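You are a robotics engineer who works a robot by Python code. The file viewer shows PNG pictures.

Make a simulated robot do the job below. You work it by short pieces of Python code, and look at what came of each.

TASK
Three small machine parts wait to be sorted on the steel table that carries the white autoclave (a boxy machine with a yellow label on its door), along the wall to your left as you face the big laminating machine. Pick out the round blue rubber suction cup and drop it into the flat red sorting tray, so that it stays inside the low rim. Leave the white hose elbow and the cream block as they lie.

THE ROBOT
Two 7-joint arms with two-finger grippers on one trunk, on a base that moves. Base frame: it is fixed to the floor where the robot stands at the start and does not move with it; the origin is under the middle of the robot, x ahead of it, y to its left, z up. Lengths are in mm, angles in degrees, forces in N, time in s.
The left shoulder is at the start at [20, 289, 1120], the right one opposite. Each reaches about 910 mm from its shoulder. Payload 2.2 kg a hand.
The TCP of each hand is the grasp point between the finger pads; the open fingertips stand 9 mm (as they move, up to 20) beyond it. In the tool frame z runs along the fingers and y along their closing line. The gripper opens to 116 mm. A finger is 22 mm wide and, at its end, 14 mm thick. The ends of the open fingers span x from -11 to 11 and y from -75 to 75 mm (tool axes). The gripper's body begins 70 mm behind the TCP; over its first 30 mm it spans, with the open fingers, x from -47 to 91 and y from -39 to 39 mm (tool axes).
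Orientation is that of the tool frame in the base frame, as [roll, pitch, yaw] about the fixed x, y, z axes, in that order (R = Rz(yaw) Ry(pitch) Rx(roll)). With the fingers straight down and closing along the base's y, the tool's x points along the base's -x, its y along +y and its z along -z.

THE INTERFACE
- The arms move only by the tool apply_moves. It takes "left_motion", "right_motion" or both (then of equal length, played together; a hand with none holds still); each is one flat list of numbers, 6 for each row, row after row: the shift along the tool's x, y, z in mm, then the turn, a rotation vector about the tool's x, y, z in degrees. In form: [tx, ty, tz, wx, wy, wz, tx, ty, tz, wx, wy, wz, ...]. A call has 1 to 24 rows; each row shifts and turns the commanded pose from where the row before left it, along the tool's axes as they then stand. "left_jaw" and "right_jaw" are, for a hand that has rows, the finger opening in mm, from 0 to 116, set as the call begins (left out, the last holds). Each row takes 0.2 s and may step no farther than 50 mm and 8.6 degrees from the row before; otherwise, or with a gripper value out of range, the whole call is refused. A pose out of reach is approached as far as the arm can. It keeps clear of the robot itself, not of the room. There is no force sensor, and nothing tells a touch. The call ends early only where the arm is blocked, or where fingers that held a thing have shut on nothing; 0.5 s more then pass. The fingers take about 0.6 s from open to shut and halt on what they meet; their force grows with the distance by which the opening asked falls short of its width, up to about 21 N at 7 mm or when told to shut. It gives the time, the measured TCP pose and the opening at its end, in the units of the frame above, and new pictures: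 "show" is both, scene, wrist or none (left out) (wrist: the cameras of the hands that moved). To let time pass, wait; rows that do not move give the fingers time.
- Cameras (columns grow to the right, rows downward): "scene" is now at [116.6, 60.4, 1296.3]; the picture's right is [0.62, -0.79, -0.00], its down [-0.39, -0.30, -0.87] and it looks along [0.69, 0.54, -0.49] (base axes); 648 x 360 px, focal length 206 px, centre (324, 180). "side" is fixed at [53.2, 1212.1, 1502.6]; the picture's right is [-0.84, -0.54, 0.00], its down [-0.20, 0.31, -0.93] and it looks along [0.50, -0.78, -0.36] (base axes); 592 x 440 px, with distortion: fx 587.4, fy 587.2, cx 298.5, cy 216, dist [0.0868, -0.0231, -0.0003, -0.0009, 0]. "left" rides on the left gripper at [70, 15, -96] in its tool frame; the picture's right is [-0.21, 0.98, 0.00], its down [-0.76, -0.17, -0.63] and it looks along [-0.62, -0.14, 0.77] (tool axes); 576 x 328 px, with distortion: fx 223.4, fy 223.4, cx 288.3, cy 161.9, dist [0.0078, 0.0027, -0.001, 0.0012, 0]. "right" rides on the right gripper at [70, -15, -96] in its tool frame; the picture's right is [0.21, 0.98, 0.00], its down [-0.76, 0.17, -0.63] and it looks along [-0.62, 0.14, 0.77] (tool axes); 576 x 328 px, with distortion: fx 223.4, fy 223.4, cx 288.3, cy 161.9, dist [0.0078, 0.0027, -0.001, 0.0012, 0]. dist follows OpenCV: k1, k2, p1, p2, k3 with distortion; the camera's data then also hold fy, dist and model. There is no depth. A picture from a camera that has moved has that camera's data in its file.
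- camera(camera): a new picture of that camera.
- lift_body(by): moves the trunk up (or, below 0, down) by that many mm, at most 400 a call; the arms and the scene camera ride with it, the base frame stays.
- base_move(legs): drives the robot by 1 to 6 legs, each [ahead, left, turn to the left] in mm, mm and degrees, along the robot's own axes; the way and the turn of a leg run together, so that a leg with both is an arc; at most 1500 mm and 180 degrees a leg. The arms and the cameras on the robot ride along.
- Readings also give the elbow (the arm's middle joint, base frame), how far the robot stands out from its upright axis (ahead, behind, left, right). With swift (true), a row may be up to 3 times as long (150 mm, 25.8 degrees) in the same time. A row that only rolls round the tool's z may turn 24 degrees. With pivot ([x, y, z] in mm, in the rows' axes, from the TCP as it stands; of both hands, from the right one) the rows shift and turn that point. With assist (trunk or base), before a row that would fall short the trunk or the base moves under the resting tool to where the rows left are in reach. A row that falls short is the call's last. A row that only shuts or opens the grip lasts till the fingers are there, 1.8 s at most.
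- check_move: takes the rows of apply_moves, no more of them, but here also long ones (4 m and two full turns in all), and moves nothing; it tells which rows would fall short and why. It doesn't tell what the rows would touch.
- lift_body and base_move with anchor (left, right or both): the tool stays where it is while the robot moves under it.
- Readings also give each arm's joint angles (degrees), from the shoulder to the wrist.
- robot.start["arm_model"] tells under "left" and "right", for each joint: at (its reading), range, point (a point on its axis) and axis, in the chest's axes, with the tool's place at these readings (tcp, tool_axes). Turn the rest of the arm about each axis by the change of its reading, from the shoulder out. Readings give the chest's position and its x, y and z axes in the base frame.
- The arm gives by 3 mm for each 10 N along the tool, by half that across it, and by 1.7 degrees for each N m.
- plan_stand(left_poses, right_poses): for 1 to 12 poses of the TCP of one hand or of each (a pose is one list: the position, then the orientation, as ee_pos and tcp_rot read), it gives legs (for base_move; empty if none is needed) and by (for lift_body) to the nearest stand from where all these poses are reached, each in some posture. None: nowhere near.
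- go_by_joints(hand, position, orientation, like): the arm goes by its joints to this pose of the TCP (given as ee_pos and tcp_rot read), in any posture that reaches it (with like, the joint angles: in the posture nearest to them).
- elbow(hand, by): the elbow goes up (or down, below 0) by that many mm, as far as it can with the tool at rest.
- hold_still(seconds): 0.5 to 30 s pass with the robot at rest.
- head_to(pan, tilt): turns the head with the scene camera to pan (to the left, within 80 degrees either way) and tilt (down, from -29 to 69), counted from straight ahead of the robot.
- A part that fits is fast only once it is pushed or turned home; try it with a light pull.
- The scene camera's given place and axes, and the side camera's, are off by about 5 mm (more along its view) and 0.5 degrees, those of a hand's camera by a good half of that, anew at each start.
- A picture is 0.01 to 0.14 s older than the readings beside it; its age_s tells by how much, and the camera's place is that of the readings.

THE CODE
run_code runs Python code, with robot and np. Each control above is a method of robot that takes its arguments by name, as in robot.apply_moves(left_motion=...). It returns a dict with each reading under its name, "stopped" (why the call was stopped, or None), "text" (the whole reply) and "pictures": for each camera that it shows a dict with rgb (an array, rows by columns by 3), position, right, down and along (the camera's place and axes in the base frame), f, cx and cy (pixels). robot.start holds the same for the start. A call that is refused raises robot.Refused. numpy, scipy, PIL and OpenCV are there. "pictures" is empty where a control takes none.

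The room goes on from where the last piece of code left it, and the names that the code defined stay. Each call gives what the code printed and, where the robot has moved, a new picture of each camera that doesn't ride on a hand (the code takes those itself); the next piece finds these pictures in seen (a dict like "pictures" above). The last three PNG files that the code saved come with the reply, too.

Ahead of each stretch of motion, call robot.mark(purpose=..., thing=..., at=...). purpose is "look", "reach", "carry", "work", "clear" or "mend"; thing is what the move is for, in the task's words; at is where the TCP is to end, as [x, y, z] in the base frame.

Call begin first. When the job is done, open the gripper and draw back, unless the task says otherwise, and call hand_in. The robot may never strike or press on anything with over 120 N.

Request:
begin()

```text
The code runs in /workdir/runs/start0.
clock: 0.0
left_ee_pos: [515.4, 385.7, 1131.0]
left_tcp_rot: [-179.8, 0.0, 180.0]
left_opening: 114.6
left_joint angles: [156.6, 7.1, -7.1, 87.9, -3.9, -67.9, -7.9]
left_elbow: [192.7, 335.3, 1440.8]
right_ee_pos: [401.8, -14.4, 1221.6]
right_tcp_rot: [180.0, -0.1, -180.0]
right_opening: 114.2
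right_joint angles: [168.9, -11.7, 31.6, 84.7, 4.0, -79.6, 32.5]
right_elbow: [115.5, -199.6, 1457.9]
trunk travel left (down, up): [-263.0, 227.0]
robot x, y, heading: [2.2, -0.9, 0.0]
stands out: [563.0, 274.0, 461.0, 354.0]
chest position: [3.4, 2.8, 1119.6]
chest axes: [[1.0, 0.0, -0.0033], [0.0, 1.0, -0.002], [0.0033, 0.002, 1.0]]
head pan, tilt: [38.0, 29.0]
at 0 s; pictures: scene, side
```

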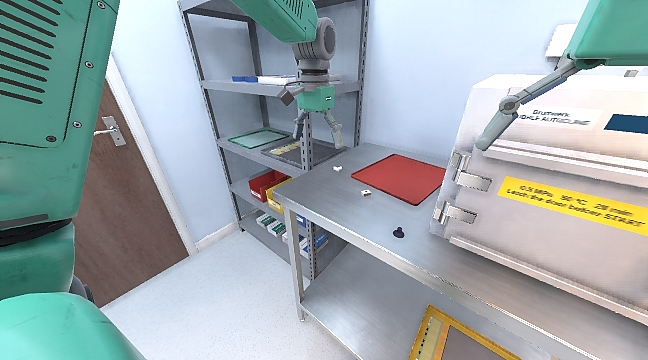

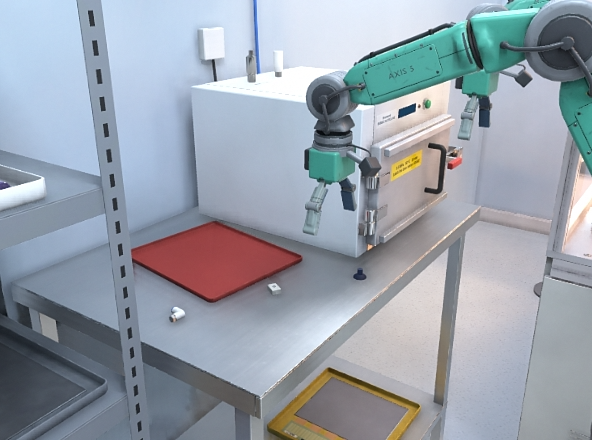

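```python
import cv2
from PIL import Image
print(robot.start.keys())
P=robot.start['pictures']
for k,v in P.items():
    print(k,{a:b for a,b in v.items() if a!='rgb'})
def crop(p,box,s,name):
    im=Image.fromarray(np.asarray(p['rgb']).astype(np.uint8)).crop(box)
    im=im.resize((im.width*s,im.height*s),Image.BICUBIC); im.save(name)
crop(P['scene'],(310,130,470,260),6,'a.png')
crop(P['side'],(120,200,400,340),4,'b.png')
r=robot.camera(camera='left')
L0=r['pictures']['left']
print({a:b for a,b in L0.items() if a!='rgb'})
crop(L0,(0,0,576,328),2,'c.png')
print(robot.start['arm_model']['left'])
```

```text
dict_keys(['stopped', 'text', 'clock', 'left_ee_pos', 'left_tcp_rot', 'left_opening', 'left_joint angles', 'left_elbow', 'right_ee_pos', 'right_tcp_rot', 'right_opening', 'right_joint angles', 'right_elbow', 'trunk travel left (down, up)', 'robot x, y, heading', 'stands out', 'chest position', 'chest axes', 'head pan, tilt', 'pictures', 'arm_model'])
scene {'position': array([ 116.6,   60.4, 1296.3]), 'right': array([ 6.154e-01, -7.882e-01, -5.000e-04]), 'down': array([-0.3853, -0.3003, -0.8726]), 'along': array([ 0.6876,  0.5372, -0.4885]), 'f': 206.5, 'cx': 324.0, 'cy': 180.0, 'age_s': 0.041}
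right {'position': array([ 330.6,  -29.5, 1317.1]), 'right': array([-0.2143,  0.9768, -0.0012]), 'down': array([0.7576, 0.167 , 0.6311]), 'along': array([ 0.6166,  0.1344, -0.7758]), 'f': 223.4, 'cx': 288.3, 'cy': 161.9, 'fy': 223.4, 'dist': array([ 0.0078,  0.0027, -0.001 ,  0.0012,  0.    ]), 'model': 'radial', 'age_s': 0.048}
left {'position': array([ 445.6,  402.3, 1226.1]), 'right': array([ 0.214 ,  0.9768, -0.0019]), 'down': array([ 0.7578, -0.1648,  0.6313]), 'along': array([ 0.6163, -0.1365, -0.7756]), 'f': 223.4, 'cx': 288.3, 'cy': 161.9, 'fy': 223.4, 'dist': array([ 0.0078,  0.0027, -0.001 ,  0.0012,  0.    ]), 'model': 'radial', 'age_s': 0.023}
side {'position': array([  53.2, 1212.1, 1502.6]), 'right': array([-0.842 , -0.5394,  0.    ]), 'down': array([-0.1966,  0.3069, -0.9312]), 'along': array([ 0.5023, -0.7841, -0.3645]), 'f': 587.4, 'cx': 298.5, 'cy': 216.0, 'fy': 587.2, 'dist': array([ 0.0868, -0.0231, -0.0003, -0.0009,  0.    ]), 'model': 'radial', 'age_s': 0.028}
{'position': array([ 445.6,  402.3, 1226.1]), 'right': array([ 0.214 ,  0.9768, -0.0019]), 'down': array([ 0.7578, -0.1648,  0.6313]), 'along': array([ 0.6163, -0.1365, -0.7756]), 'f': 223.4, 'cx': 288.3, 'cy': 161.9, 'fy': 223.4, 'dist': array([ 0.0078,  0.0027, -0.001 ,  0.0012,  0.    ]), 'model': 'radial', 'age_s': 0.023}
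{'at': [156.64, 7.05, -7.12, 87.92, -3.91, -67.89, -7.88], 'range': [[-66.0, 170.0], [-23.0, 147.0], [-147.0, 147.0], [2.0, 144.0], [-164.0, 164.0], [-115.0, 115.0], [-172.0, 172.0]], 'point': [[16.3, 213.4, 1.5], [16.3, 286.3, 1.7], [58.9, 299.6, 101.3], [186.8, 334.2, 321.2], [296.9, 351.7, 310.3], [507.0, 380.9, 225.6], [507.3, 381.1, 170.6]], 'axis': [[0.0, -1.0, -0.002], [-0.9193, -0.0008, 0.3935], [-0.3906, -0.1209, -0.9126], [-0.1619, 0.9849, -0.0612], [-0.9198, -0.1282, 0.3708], [0.1372, -0.9905, -0.0021], [-0.0057, -0.003, 1.0]], 'slides': [False, False, False, False, False, False, False], 'tcp': [508.2, 381.6, 18.0], 'tool_axes': [[-1.0, 0.0, -0.0057], [0.0, 1.0, 0.003], [0.0057, 0.003, -1.0]]}
at 0 s; pictures: a.png, b.png, c.png
```

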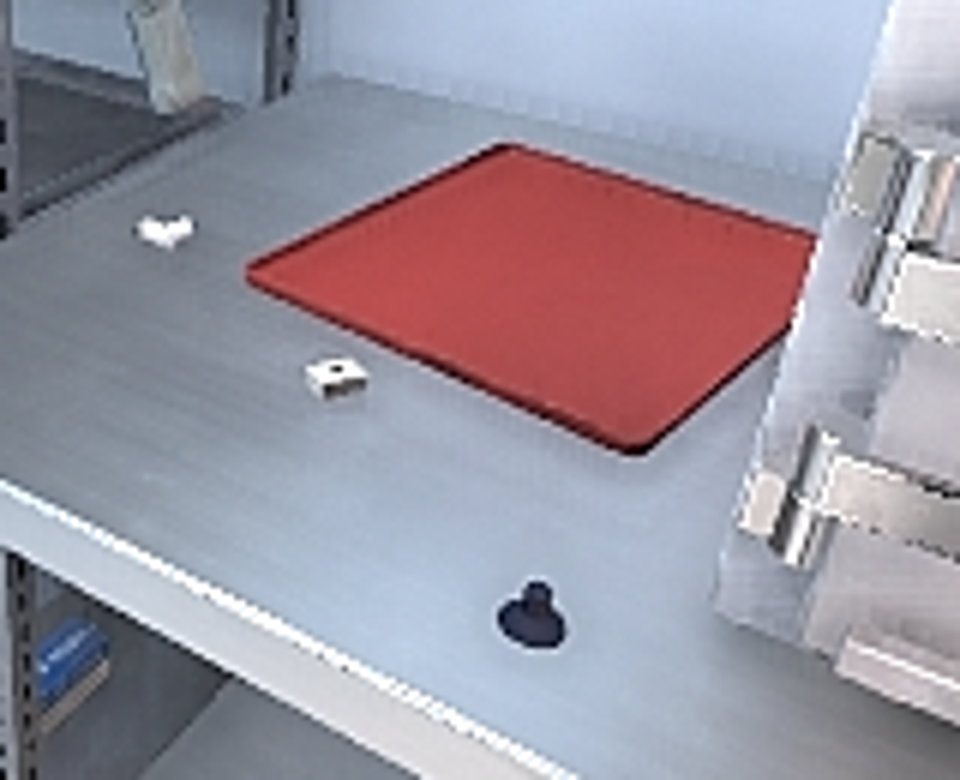

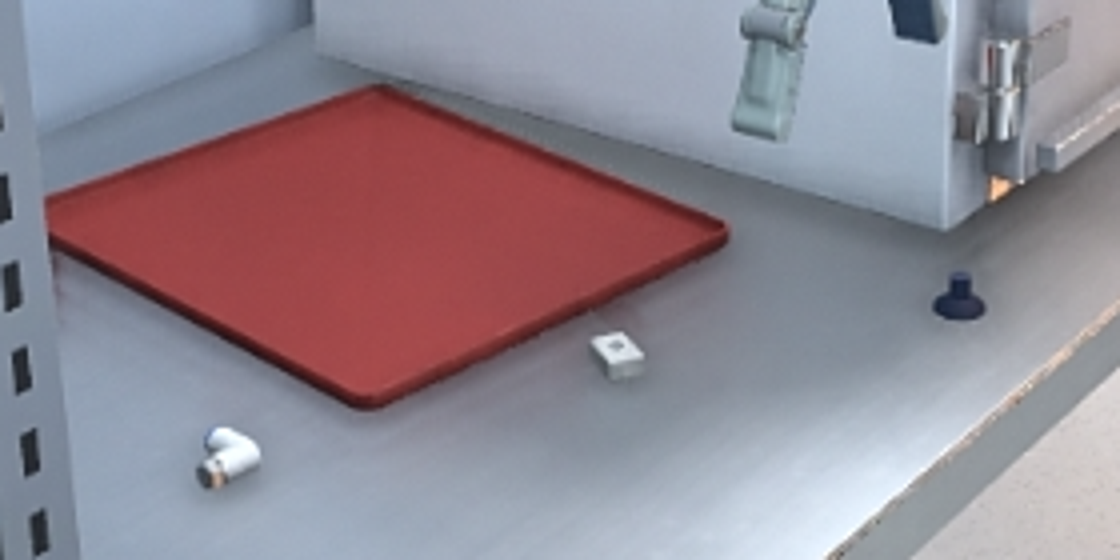

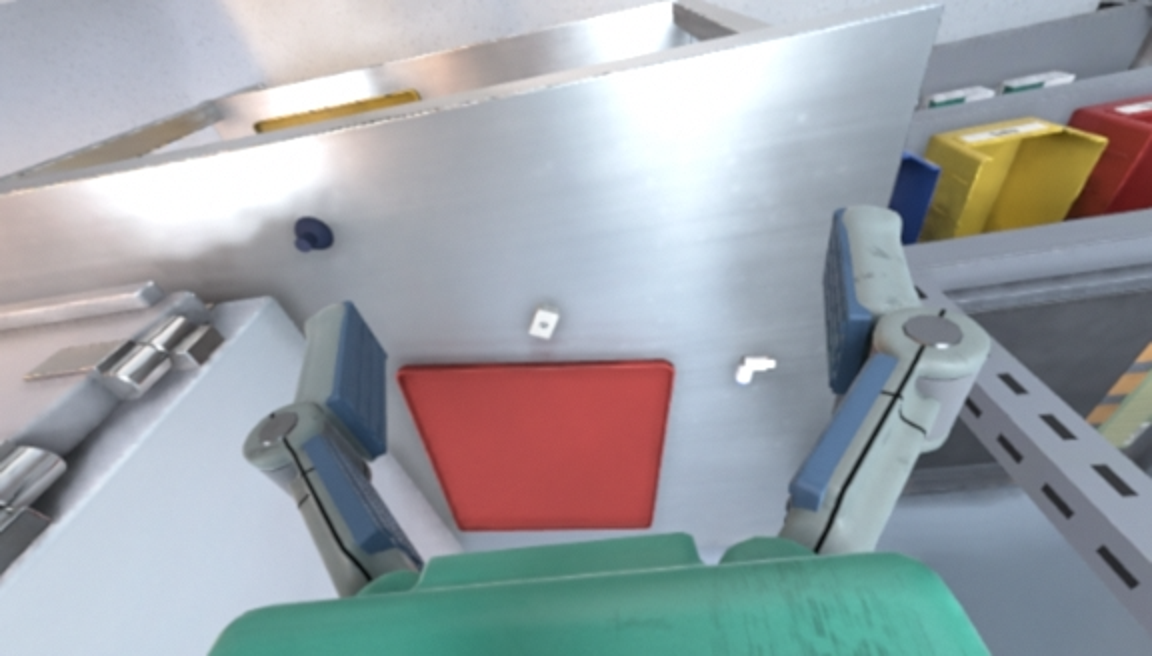

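```python
def ray(p,u,v):
    K=np.array([[p['f'],0,p['cx']],[0,p.get('fy',p['f']),p['cy']],[0,0,1.]])
    d=np.asarray(p.get('dist',np.zeros(5)),float)
    x,y=cv2.undistortPoints(np.array([[[u,v]]],float),K,d)[0,0]
    w=x*np.array(p['right'])+y*np.array(p['down'])+np.array(p['along'])
    return np.array(p['position'],float),w/np.linalg.norm(w)
def tri(*obs):
    A=np.zeros((3,3));b=np.zeros(3);R=[]
    for p,u,v in obs:
        o,d=ray(p,u,v);M=np.eye(3)-np.outer(d,d);A+=M;b+=M@o;R.append((o,M))
    X=np.linalg.solve(A,b)
    return X.round(1),[round(float(np.linalg.norm(M@(X-o))),1) for o,M in R]
def onz(p,u,v,z):
    o,d=ray(p,u,v);return (o+d*(z-o[2])/d[2]).round(1)
def proj(p,X):
    X=np.atleast_2d(np.array(X,float))-p['position']
    C=X@np.array([p['right'],p['down'],p['along']]).T
    K=np.array([[p['f'],0,p['cx']],[0,p.get('fy',p['f']),p['cy']],[0,0,1.]])
    return cv2.projectPoints(C,np.zeros(3),np.zeros(3),K,np.asarray(p.get('dist',np.zeros(5)),float))[0][:,0]
S,D=P['scene'],P['side']
s=lambda u,v:(S,310+u/6,130+v/6); d=lambda u,v:(D,120+u/4,200+v/4); l=lambda u,v:(L0,u/2,v/2)
print('top',tri(s(538,587),d(960,277),l(302,243)))
print('base',tri(s(532,624),d(959,306),l(314,234)))
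print('block',tri(s(337,370),d(617,346),l(544,325)))
print('elbow',tri(s(165,232),d(235,455),l(752,367)))
print('tray near R',tri(s(640,448),d(730,228),l(399,369)))
print('tray near L',tri(s(245,270),d(368,398),l(674,362)))
print('tray far L',tri(s(507,143),l(652,527)))
print('tray far R',tri(d(380,85),l(459,530)))
print('autoclave corner',tri(s(718,608),d(946,230),l(270,296)))
print('autoclave top corner',tri((S,472,88),(D,366,110)))
print('table corner',tri((S,272,192),(D,260,397),l(942,4)))
crop(L0,(130,95,185,140),16,'a.png');crop(D,(340,255,380,290),20,'b.png');crop(D,(290,60,480,290),4,'c.png')
```

```text
top (array([566.5, 158.2, 919.7]), [0.6, 1.1, 0.7])
base (array([567.6, 156.7, 899.8]), [2.2, 1.9, 1.0])
block (array([686.6, 317.9, 913.2]), [3.6, 1.9, 2.2])
elbow (array([780.9, 503. , 911.2]), [5.1, 1.8, 3.5])
tray near R (array([717.8, 157.9, 909. ]), [1.3, 2.4, 2.3])
tray near L (array([762.1, 427.8, 911.2]), [2.9, 2.4, 1.7])
tray far L (array([1083. ,  372.5,  911.8]), [1.4, 1.4])
tray far R (array([1031.8,   99.5,  914.2]), [0.1, 0.1])
autoclave corner (array([609.7,  93.1, 911.7]), [0.8, 0.6, 1.2])
autoclave top corner (array([ 597.9,   99.7, 1259.3]), [0.0, 0.0])
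table corner (array([510.9, 605.8, 894.7]), [10.3, 6.6, 4.9])
at 0 s; pictures: a.png, b.png, c.png
```

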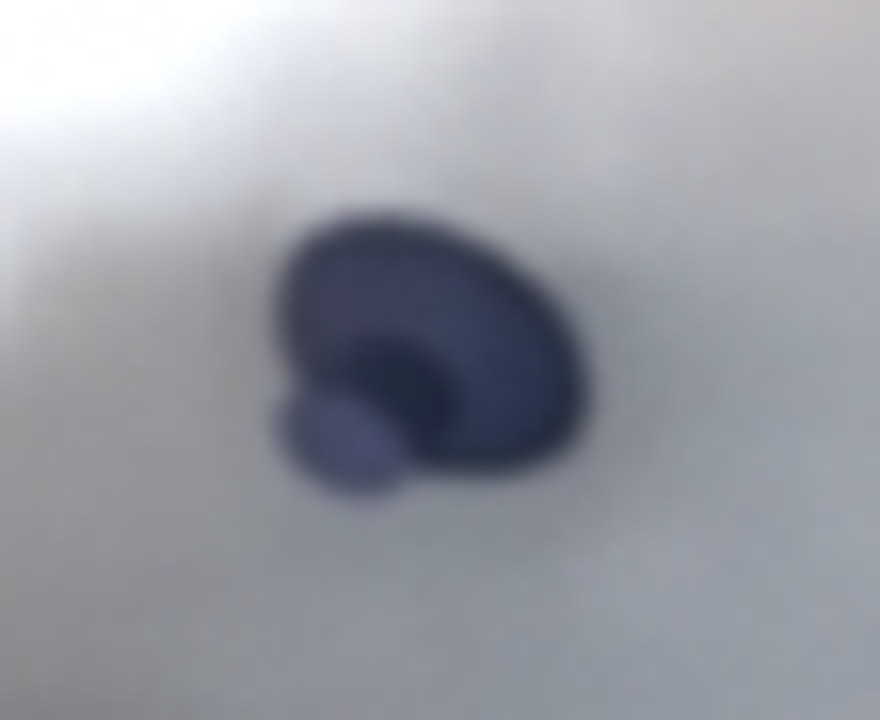

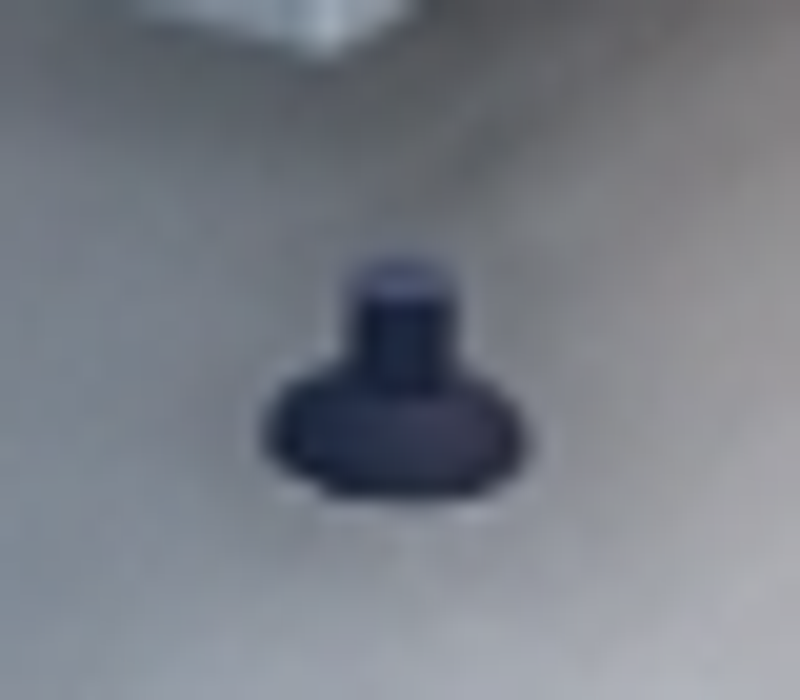

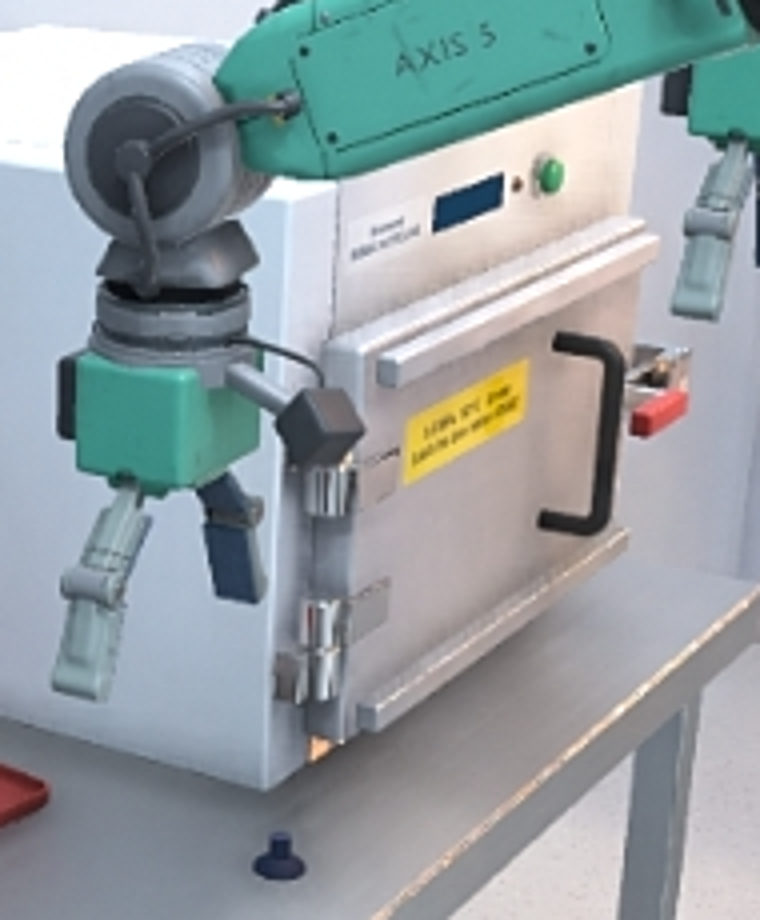

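```python
from scipy.spatial.transform import Rotation as Rot, Slerp
from scipy.interpolate import CubicSpline
c=lambda u,v:(D,290+u/4,60+v/4)
print('hinge low',tri(s(812,500),c(322,648),l(158,350)))
print('bar end',tri(s(845,660),c(368,716),l(152,292)))
for uv in [(0,195),(400,110),(900,12)]: print('edge',onz(*l(*uv),899))
print('autocl side',onz(*d(317,56),911))
R0=np.diag([-1.,1,-1])
def ori(yaw,lean): return Rot.from_euler('z',yaw,degrees=True).as_matrix()@Rot.from_euler('y',-lean,degrees=True).as_matrix()@R0
def pose(r): return np.array(r['left_ee_pos'],float),Rot.from_euler('xyz',r['left_tcp_rot'],degrees=True).as_matrix()
def rows(p,R,poses):
    out=[]
    for q,Q in poses:
        out+=list(R.T@(q-p))+list(Rot.from_matrix(R.T@Q).as_rotvec(degrees=True)); p,R=q,Q
    return [float(x) for x in out]
def bez(pts,Ra,Rb,n):
    pts=[np.array(x,float) for x in pts]
    def B(t):
        q=pts
        while len(q)>1:q=[(1-t)*a+t*b for a,b in zip(q,q[1:])]
        return q[0]
    T=np.linspace(0,1,200);C=np.array([B(t) for t in T]);Ls=np.r_[0,np.cumsum(np.linalg.norm(np.diff(C,axis=0),axis=1))]
    sl=Slerp([0,1],Rot.from_matrix([Ra,Rb]));o=[]
    for i in range(1,n+1):
        u=i/n;e=0.25*u+0.75*(3*u*u-2*u**3)
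        o.append((B(np.interp(e*Ls[-1],Ls,T)),sl(min(e,1)).as_matrix()))
    return o
p0,Rs=pose(robot.start)
for lean in (25,30):
    Rg=ori(-20,lean)
    tip=np.array([567,157.5,911]); g=tip-19*Rg[:,2]; pre=g-45*Rg[:,2]+[0,0,10]
    for x in (790,810,830):
        Rr=ori(-3,lean); rel=np.array([x,255,918])-19*Rr[:,2]
        k=robot.check_move(left_motion=rows(p0,Rs,[(pre,Rg),(g,Rg),(g+[0,10,60],Rg),(rel+[0,0,50],Rr),(rel,Rr)]))
        print(lean,x,k['text'])
```

```text
hinge low (array([588.3,  72.5, 997.2]), [1.5, 2.0, 1.4])
bar end (array([568.5,  44.2, 947.8]), [2.6, 3.1, 1.0])
edge [490.8 -55.2 899. ]
edge [497.5 267.5 899. ]
edge [512.5 584.2 899. ]
autocl side [1108.9   75.4  911. ]
25 790 every row is in reach
25 810 every row is in reach
25 830 left hand would fall short: row 4, 5 (row 4: the arm is stretched; short by 13.0 mm and 1.0 degrees; no clear posture reaches the last pose from here; it does with the base 100.0 mm ahead and 0.0 to the left; it does with the tool turned by [-2.0, -30.0, 0.0] degrees about the base axes; with assist the robot looks for a place from which the rows are in reach)
30 790 every row is in reach
30 810 every row is in reach
30 830 every row is in reach
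at 0 s; pictures: scene, side
```

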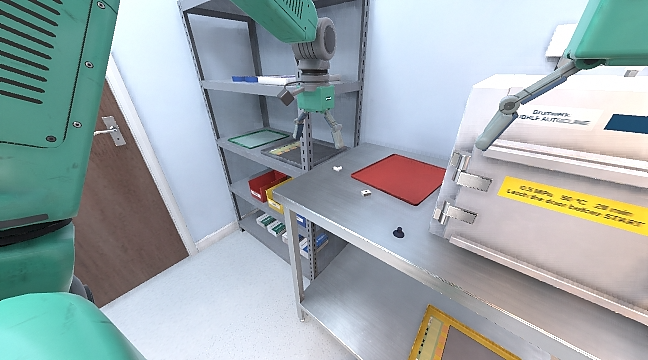

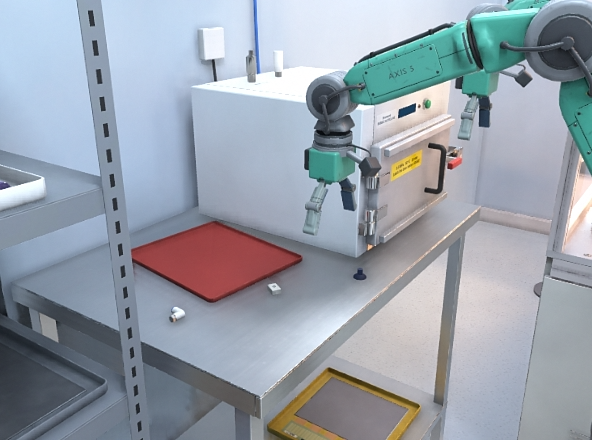

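```python
Rg=ori(-20,27)
tip=np.array([567,157.5,911]); g=tip-19*Rg[:,2]; pre=g-45*Rg[:,2]
path=bez([p0,pre-110*Rg[:,2],pre],Rs,Rg,10)
m=rows(p0,Rs,path);print(np.array(m).reshape(-1,6).round(1))
k=robot.check_move(left_motion=m);print(k['text'])
if 'every row' in k['text']:
    robot.mark(purpose='reach',thing='blue rubber suction cup',at=g.round(1).tolist())
    r=robot.apply_moves(left_motion=m,left_jaw=36,show='both');print(r['text'],pre)
    L1=r['pictures']['left'];crop(L1,(0,0,576,328),2,'a.png')
    D1=robot.camera(camera='side')['pictures']['side'];crop(D1,(320,190,440,300),8,'b.png')
    S1=r['pictures']['scene'];crop(S1,(330,150,450,260),8,'c.png')
```

```text
[[  1.4 -12.6   4.2   0.2  -1.2   0.9]
 [  2.  -22.3   8.    0.4  -2.2   1.6]
 [  1.6 -29.2  11.8   0.5  -2.9   2.1]
 [  0.5 -33.2  15.8   0.6  -3.4   2.5]
 [ -1.2 -33.8  20.2   0.6  -3.6   2.7]
 [ -2.7 -30.5  24.6   0.6  -3.6   2.7]
 [ -3.4 -23.5  28.    0.6  -3.4   2.5]
 [ -2.9 -13.8  28.1   0.5  -2.9   2.1]
 [ -1.5  -5.2  23.1   0.4  -2.2   1.6]
 [ -0.3  -0.8  13.3   0.2  -1.2   0.9]]
every row is in reach
clock: 3.1
left_ee_pos: [538.6, 167.9, 968.7]
left_tcp_rot: [179.8, 26.6, 160.1]
left_opening: 34.8
left_joint angles: [148.4, -3.3, 12.4, 113.1, -0.5, -8.7, -8.0]
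left_elbow: [235.4, 262.6, 1414.7]
right_ee_pos: [401.6, -14.5, 1221.8]
right_tcp_rot: [180.0, -0.1, -180.0]
right_opening: 114.2
right_joint angles: [168.8, -11.9, 31.6, 84.5, 4.0, -79.8, 32.6]
right_elbow: [115.1, -197.9, 1462.8]
left joints allow a turn about the tool's z of: [230.0, -140.0]
trunk travel left (down, up): [-263.0, 227.0]
robot x, y, heading: [2.2, -0.9, 0.0]
stands out: [567.0, 274.0, 350.0, 355.0]
chest position: [3.8, 0.6, 1118.4]
chest axes: [[1.0, 0.0, -0.0032], [0.0, 1.0, -0.0009], [0.0032, 0.0009, 1.0]]
head pan, tilt: [38.0, 29.0] [539.69686256 167.43752933 968.02441755]
at 3 s; pictures: scene, side, a.png, b.png, c.png
```

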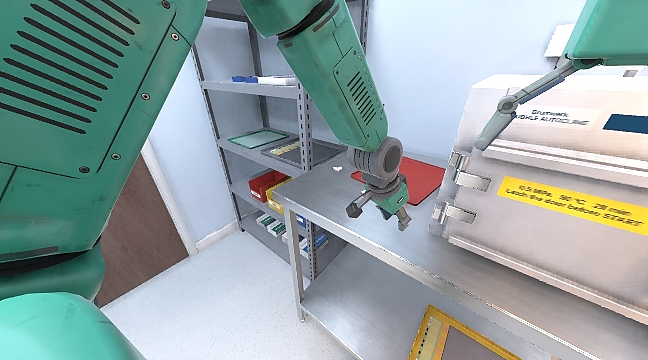

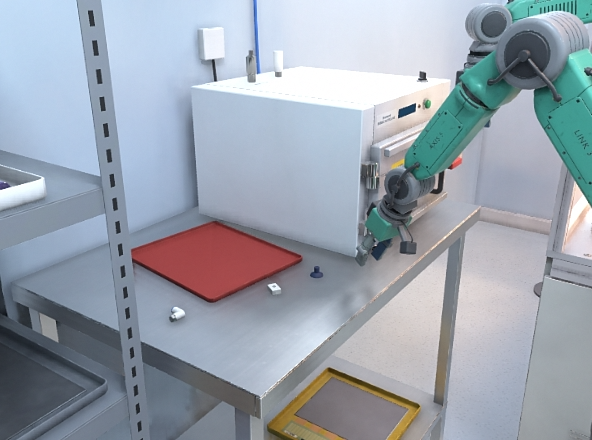

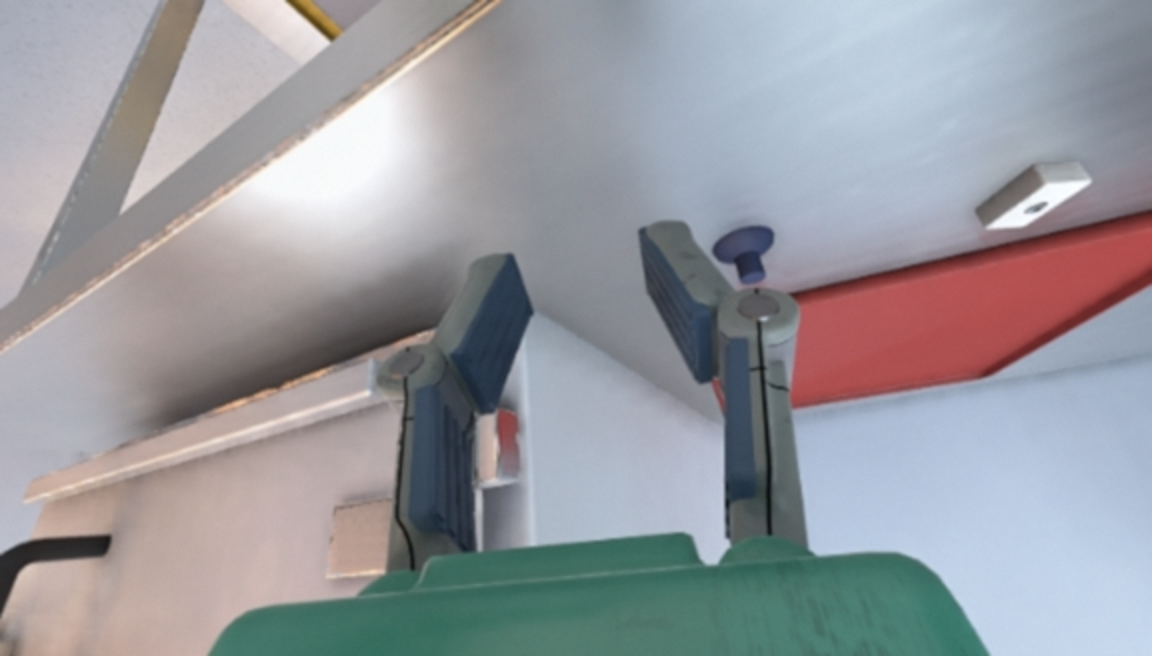

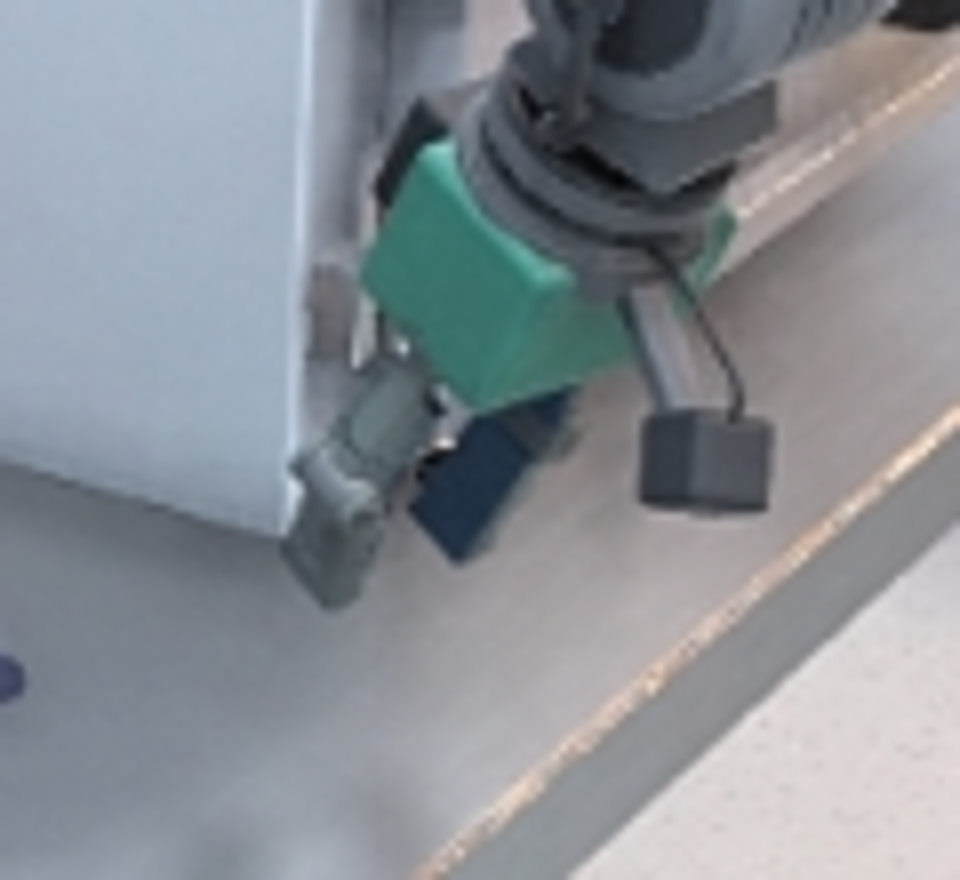

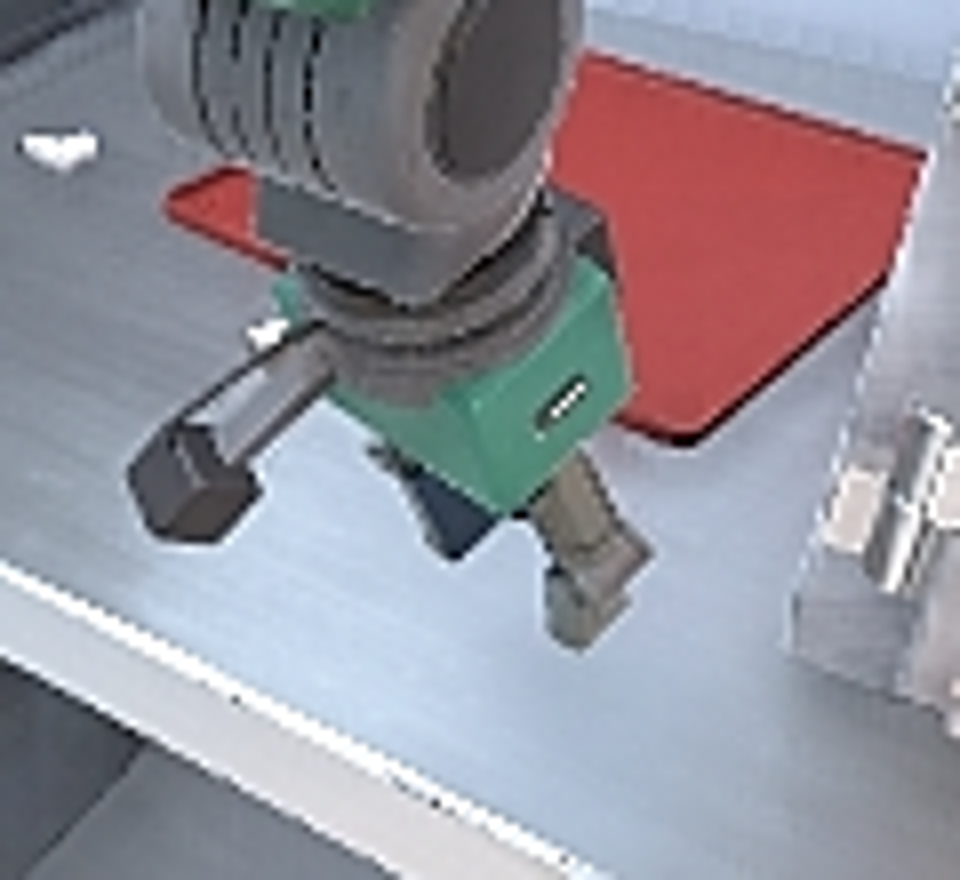

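```python
L2=robot.camera(camera='left')['pictures']['left'];D2=robot.camera(camera='side')['pictures']['side']
crop(L2,(345,100,405,150),16,'a.png');crop(D2,(295,255,335,290),20,'b.png')
a=np.hstack([np.asarray(x['rgb'])[200:340,120:400] for x in (D,D2)]);Image.fromarray(a).resize((1680,420),Image.BICUBIC).save('c.png')
def blob(p,box):
    a=np.asarray(p['rgb']).astype(int)[box[1]:box[3],box[0]:box[2]]
    m=(a[...,2]-a[...,1]>18)&(a[...,1]<100)&(a[...,2]>a[...,0]);y,x=np.nonzero(m);return x.mean()+box[0]+.5,y.mean()+box[1]+.5,len(x)
for p in (L1,L2):print(blob(p,(355,105,395,143)))
for p in (D1,D2):print(blob(p,(305,260,330,285)))
print('top',tri((L2,753/2,276/2),(D2,317,267)))
print('base',tri((L2,743/2,243/2),(D2,317,275)))
print('block',tri((L2,1035/2,208/2),d(617,346),l(544,325)),tri((L2,1035/2,208/2),l(544,325)))
```

```text
(np.float64(373.2181467181467), np.float64(125.28957528957528), 518)
(np.float64(373.17047619047617), np.float64(125.34190476190476), 525)
(np.float64(316.9639175257732), np.float64(273.2113402061856), 97)
(np.float64(316.8469387755102), np.float64(273.234693877551), 98)
top (array([650.7, 203.2, 922. ]), [0.4, 0.4])
base (array([650.5, 203.3, 902.8]), [0.0, 0.0])
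block (array([688. , 317.2, 914.6]), [0.9, 0.9, 1.3]) (array([689.8, 317.6, 913.4]), [0.7, 0.7])
at 3 s; pictures: a.png, b.png, c.png
```

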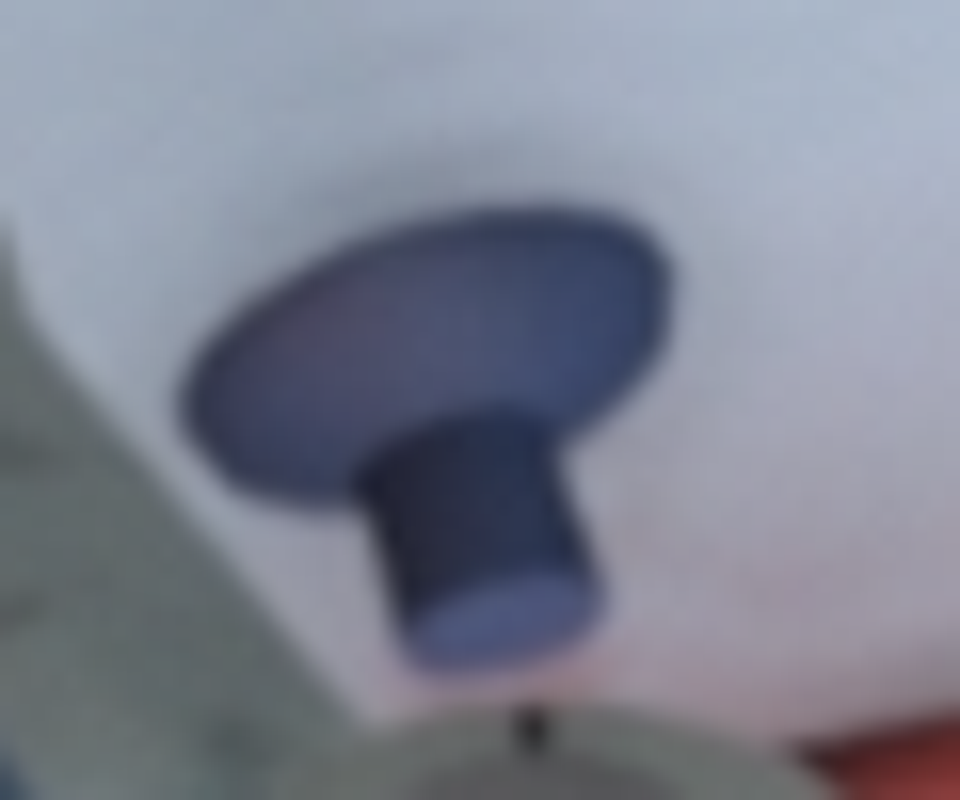

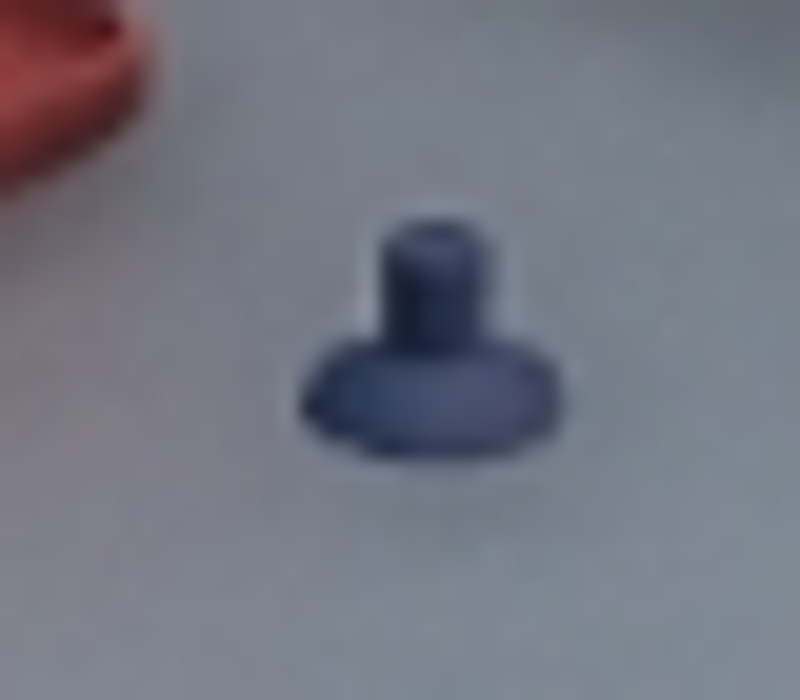

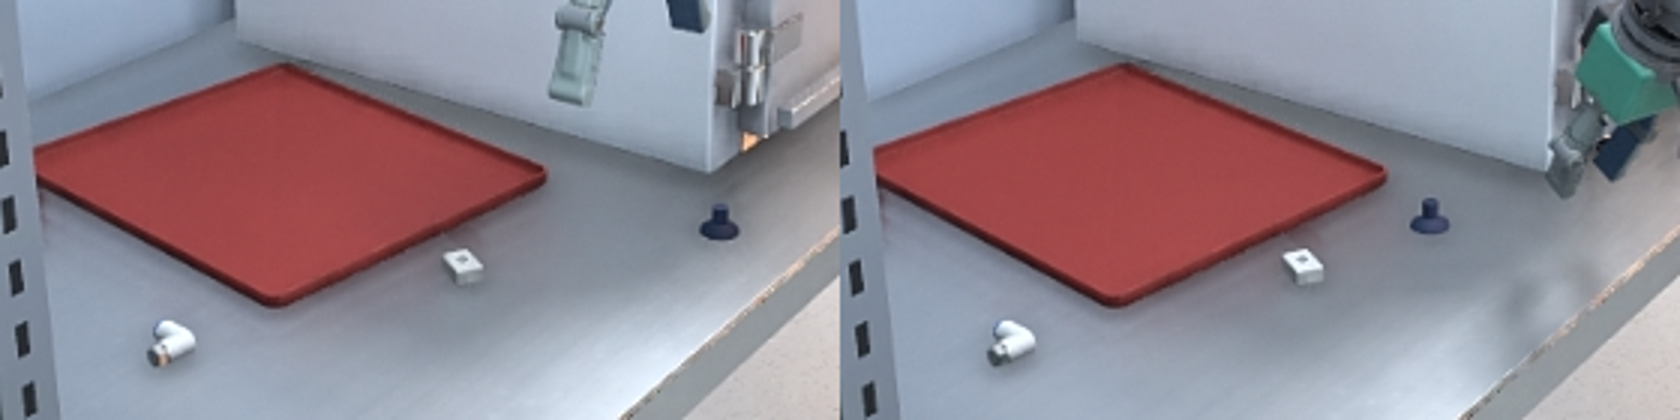

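```python
p1,R1=pose(r)
def tool_on_y(p,u,v,y,pp,RR):
    o,dd=ray(p,u,v);o=RR.T@(o-pp);dd=RR.T@dd;return (o+dd*(y-o[1])/dd[1]).round(1)
def tool_on_x(p,u,v,x,pp,RR):
    o,dd=ray(p,u,v);o=RR.T@(o-pp);dd=RR.T@dd;return (o+dd*(x-o[0])/dd[0]).round(1)
for u,v,x in [(514,253,11),(533,310,-11),(640,228,11),(646,288,-11)]: print('tip',tool_on_x(L2,u/2,v/2,x,p1,R1))
top2=(L2,345+505/16,100+622/16);base2=(L2,345+425/16,100+362/16)
print(tri(top2,(D2,295+435/20,255+242/20)))
Rg=ori(-12,27)
tip=np.array([651,203,913]); g=tip-19*Rg[:,2]; pre=g-30*Rg[:,2]
path=bez([p1,pre-25*Rg[:,2],pre],R1,Rg,5)
robot.mark(purpose='reach',thing='blue rubber suction cup',at=g.round(1).tolist())
r=robot.apply_moves(left_motion=rows(p1,R1,path),show='both');print(r['text'],pre)
L3=r['pictures']['left'];crop(L3,(220,80,380,200),7,'a.png')
D3=robot.camera(camera='side')['pictures']['side'];crop(D3,(290,225,360,290),14,'b.png')
```

```text
tip [ 11.  -16.4  15.2]
tip [-11.  -17.3  17. ]
tip [11.  19.3 15.3]
tip [-11.   18.7  18. ]
(array([651.5, 203.1, 922. ]), [0.1, 0.1])
clock: 5.1
left_ee_pos: [629.6, 208.1, 957.5]
left_tcp_rot: [-179.8, 27.1, 167.9]
left_opening: 34.8
left_joint angles: [138.3, -2.7, 7.0, 95.6, 0.4, -15.7, -6.2]
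left_elbow: [285.4, 266.0, 1371.4]
right_ee_pos: [401.8, -14.5, 1221.7]
right_tcp_rot: [180.0, -0.1, -180.0]
right_opening: 114.2
right_joint angles: [168.9, -11.8, 31.6, 84.6, 4.0, -79.7, 32.6]
right_elbow: [115.1, -199.6, 1458.7]
left joints allow a turn about the tool's z of: [220.0, -120.0]
trunk travel left (down, up): [-263.0, 227.0]
robot x, y, heading: [2.2, -0.9, 0.0]
stands out: [654.0, 274.0, 350.0, 355.0]
chest position: [4.0, 1.8, 1118.9]
chest axes: [[1.0, 0.0, -0.0037], [0.0, 1.0, -0.0011], [0.0037, 0.0011, 1.0]]
head pan, tilt: [38.0, 29.0] [629.24058381 207.62510669 956.65931969]
at 5 s; pictures: scene, side, a.png, b.png
```

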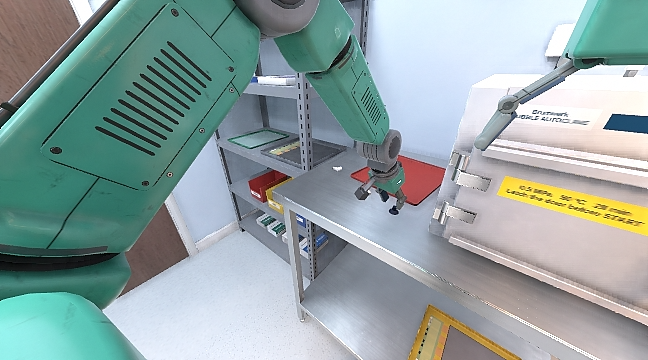

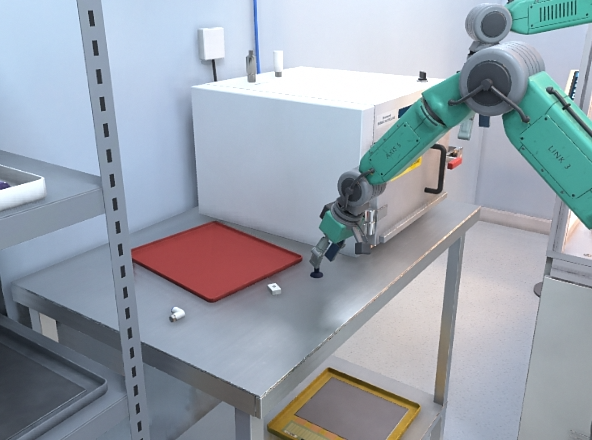

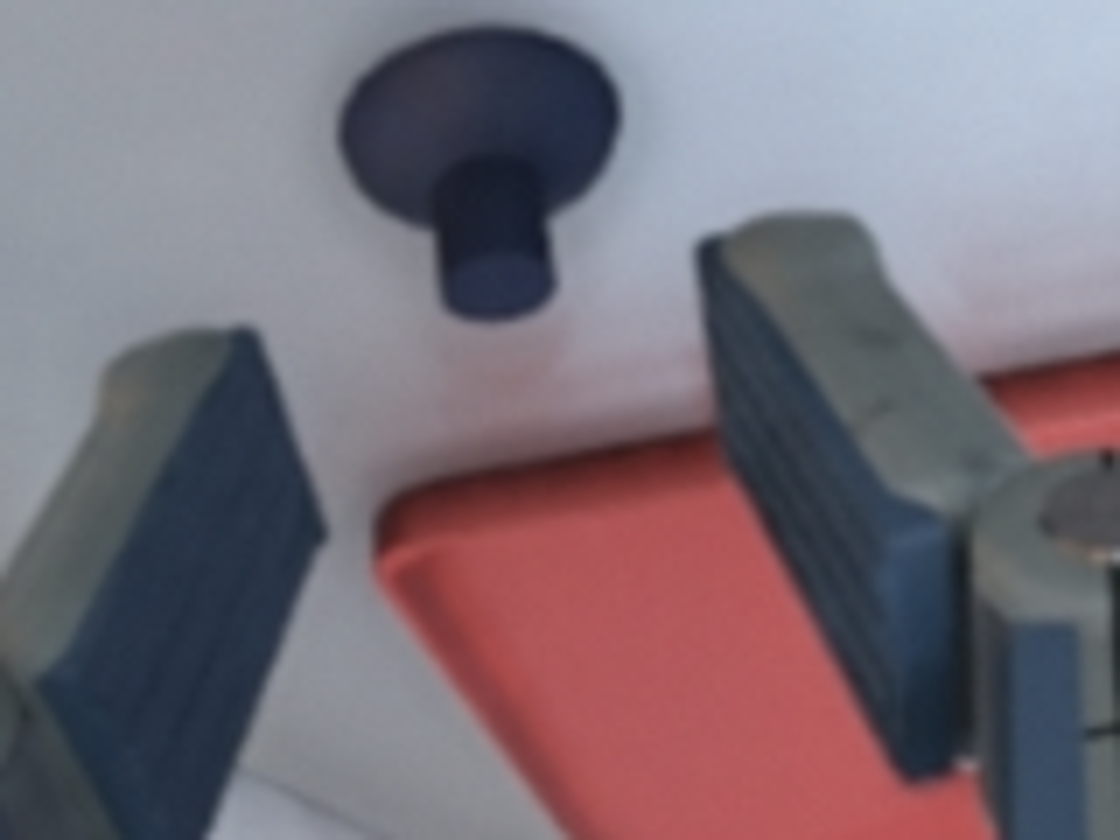

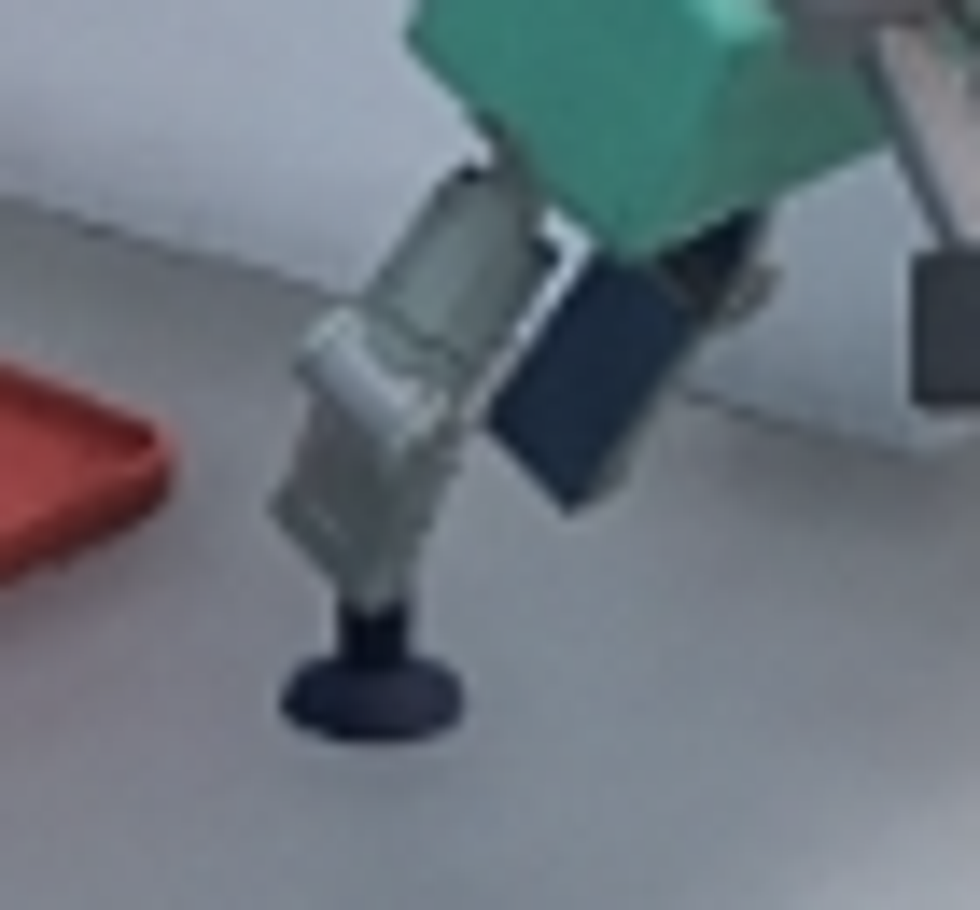

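```python
p2,R2=pose(r)
top3=(L3,220+498/7,80+287/7);base3=(L3,220+480/7,80+127/7)
T,e=tri(top2,top3,(D2,295+435/20,255+242/20));print(T,e,R2.T@(T-p2))
print(tri(top2,top3))
B,e=tri(base2,base3,(D2,295+432/20,255+402/20));print(B,e,R2.T@(B-p2))
# stem foot (near side)
o,dd=ray(L3,220+485/7,80+156/7);t=(np.linalg.norm((T-o)[:2])-5.7)/np.linalg.norm(dd[:2]);print('foot',o+t*dd)
o,dd=ray(L3,220+480/7,80+25/7);t=(np.linalg.norm((T-o)[:2])-14.5)/np.linalg.norm(dd[:2]);print('rim bottom',o+t*dd)
for a,b in [((250,328),(572,515)),((328,535),(487,425))]:
    X,e=tri((L3,220+a[0]/7,80+a[1]/7),(D3,290+b[0]/14,225+b[1]/14));print('tip',X,e,R2.T@(X-p2))
print('tray corner',tri((L3,220+377/7,80+565/7),d(730,228),l(399,369)))
```

```text
[651.5 203.7 922.3] [0.6, 0.8, 0.3] [-3.84841178  0.433297   41.50917947]
(array([655.6, 203. , 919.9]), [0.3, 0.3])
[651.6 203.8 902.8] [0.9, 0.8, 0.5] [ 4.96633091  0.61275335 58.90280206]
foot [646.42843148 206.4928759  911.02864021]
rim bottom [638.40522097 210.26173794 902.81851232]
tip [621.8 193.4 939.5] [0.7, 0.7] [ 12.24610717 -15.95963496  14.00902963]
tip [638.7 190.8 950. ] [0.9, 0.9] [ -7.73264186 -14.96480859  12.43425727]
tray corner (array([713.7, 162.4, 914.9]), [2.8, 0.8, 2.3])
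at 5 s; pictures: none, as the robot has not moved
```

```python
h=np.array([np.cos(np.radians(-12)),np.sin(np.radians(-12)),0])
tip=np.array([652,203,913.3])+2.5*h; g=tip-16*Rg[:,2];print(g)
robot.mark(purpose='reach',thing='blue rubber suction cup',at=g.round(1).tolist())
r=robot.apply_moves(left_motion=rows(p2,R2,bez([p2,g],R2,Rg,3)));print(r['left_ee_pos'],r['stopped'])
if not r['stopped']:
    r=robot.apply_moves(left_motion=[0]*6,left_jaw=0,show='both');print(r['text'])
    L4=r['pictures']['left'];crop(L4,(220,80,380,200),7,'a.png')
    D4=robot.camera(camera='side')['pictures']['side'];crop(D4,(290,225,360,290),14,'b.png')
```

```text
[647.34025351 203.99045969 927.55610439]
[647.1, 203.2, 925.8] None
clock: 7.1
left_ee_pos: [647.3, 201.2, 926.4]
left_tcp_rot: [179.9, 27.2, 167.6]
left_opening: 10.7
left_joint angles: [133.0, -3.8, 6.6, 91.1, 0.4, -14.5, -5.9]
left_elbow: [307.0, 257.9, 1343.8]
right_ee_pos: [401.6, -14.5, 1221.7]
right_tcp_rot: [180.0, -0.1, -180.0]
right_opening: 114.2
right_joint angles: [168.9, -11.9, 31.6, 84.6, 4.0, -79.7, 32.6]
right_elbow: [115.1, -199.6, 1458.7]
left joints allow a turn about the tool's z of: [220.0, -130.0]
trunk travel left (down, up): [-263.0, 227.0]
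robot x, y, heading: [2.2, -0.9, 0.0]
stands out: [670.0, 274.0, 351.0, 355.0]
chest position: [3.9, 1.6, 1118.9]
chest axes: [[1.0, 0.0, -0.0036], [0.0, 1.0, -0.001], [0.0036, 0.001, 1.0]]
head pan, tilt: [38.0, 29.0]
at 7 s; pictures: scene, side, a.png, b.png
```

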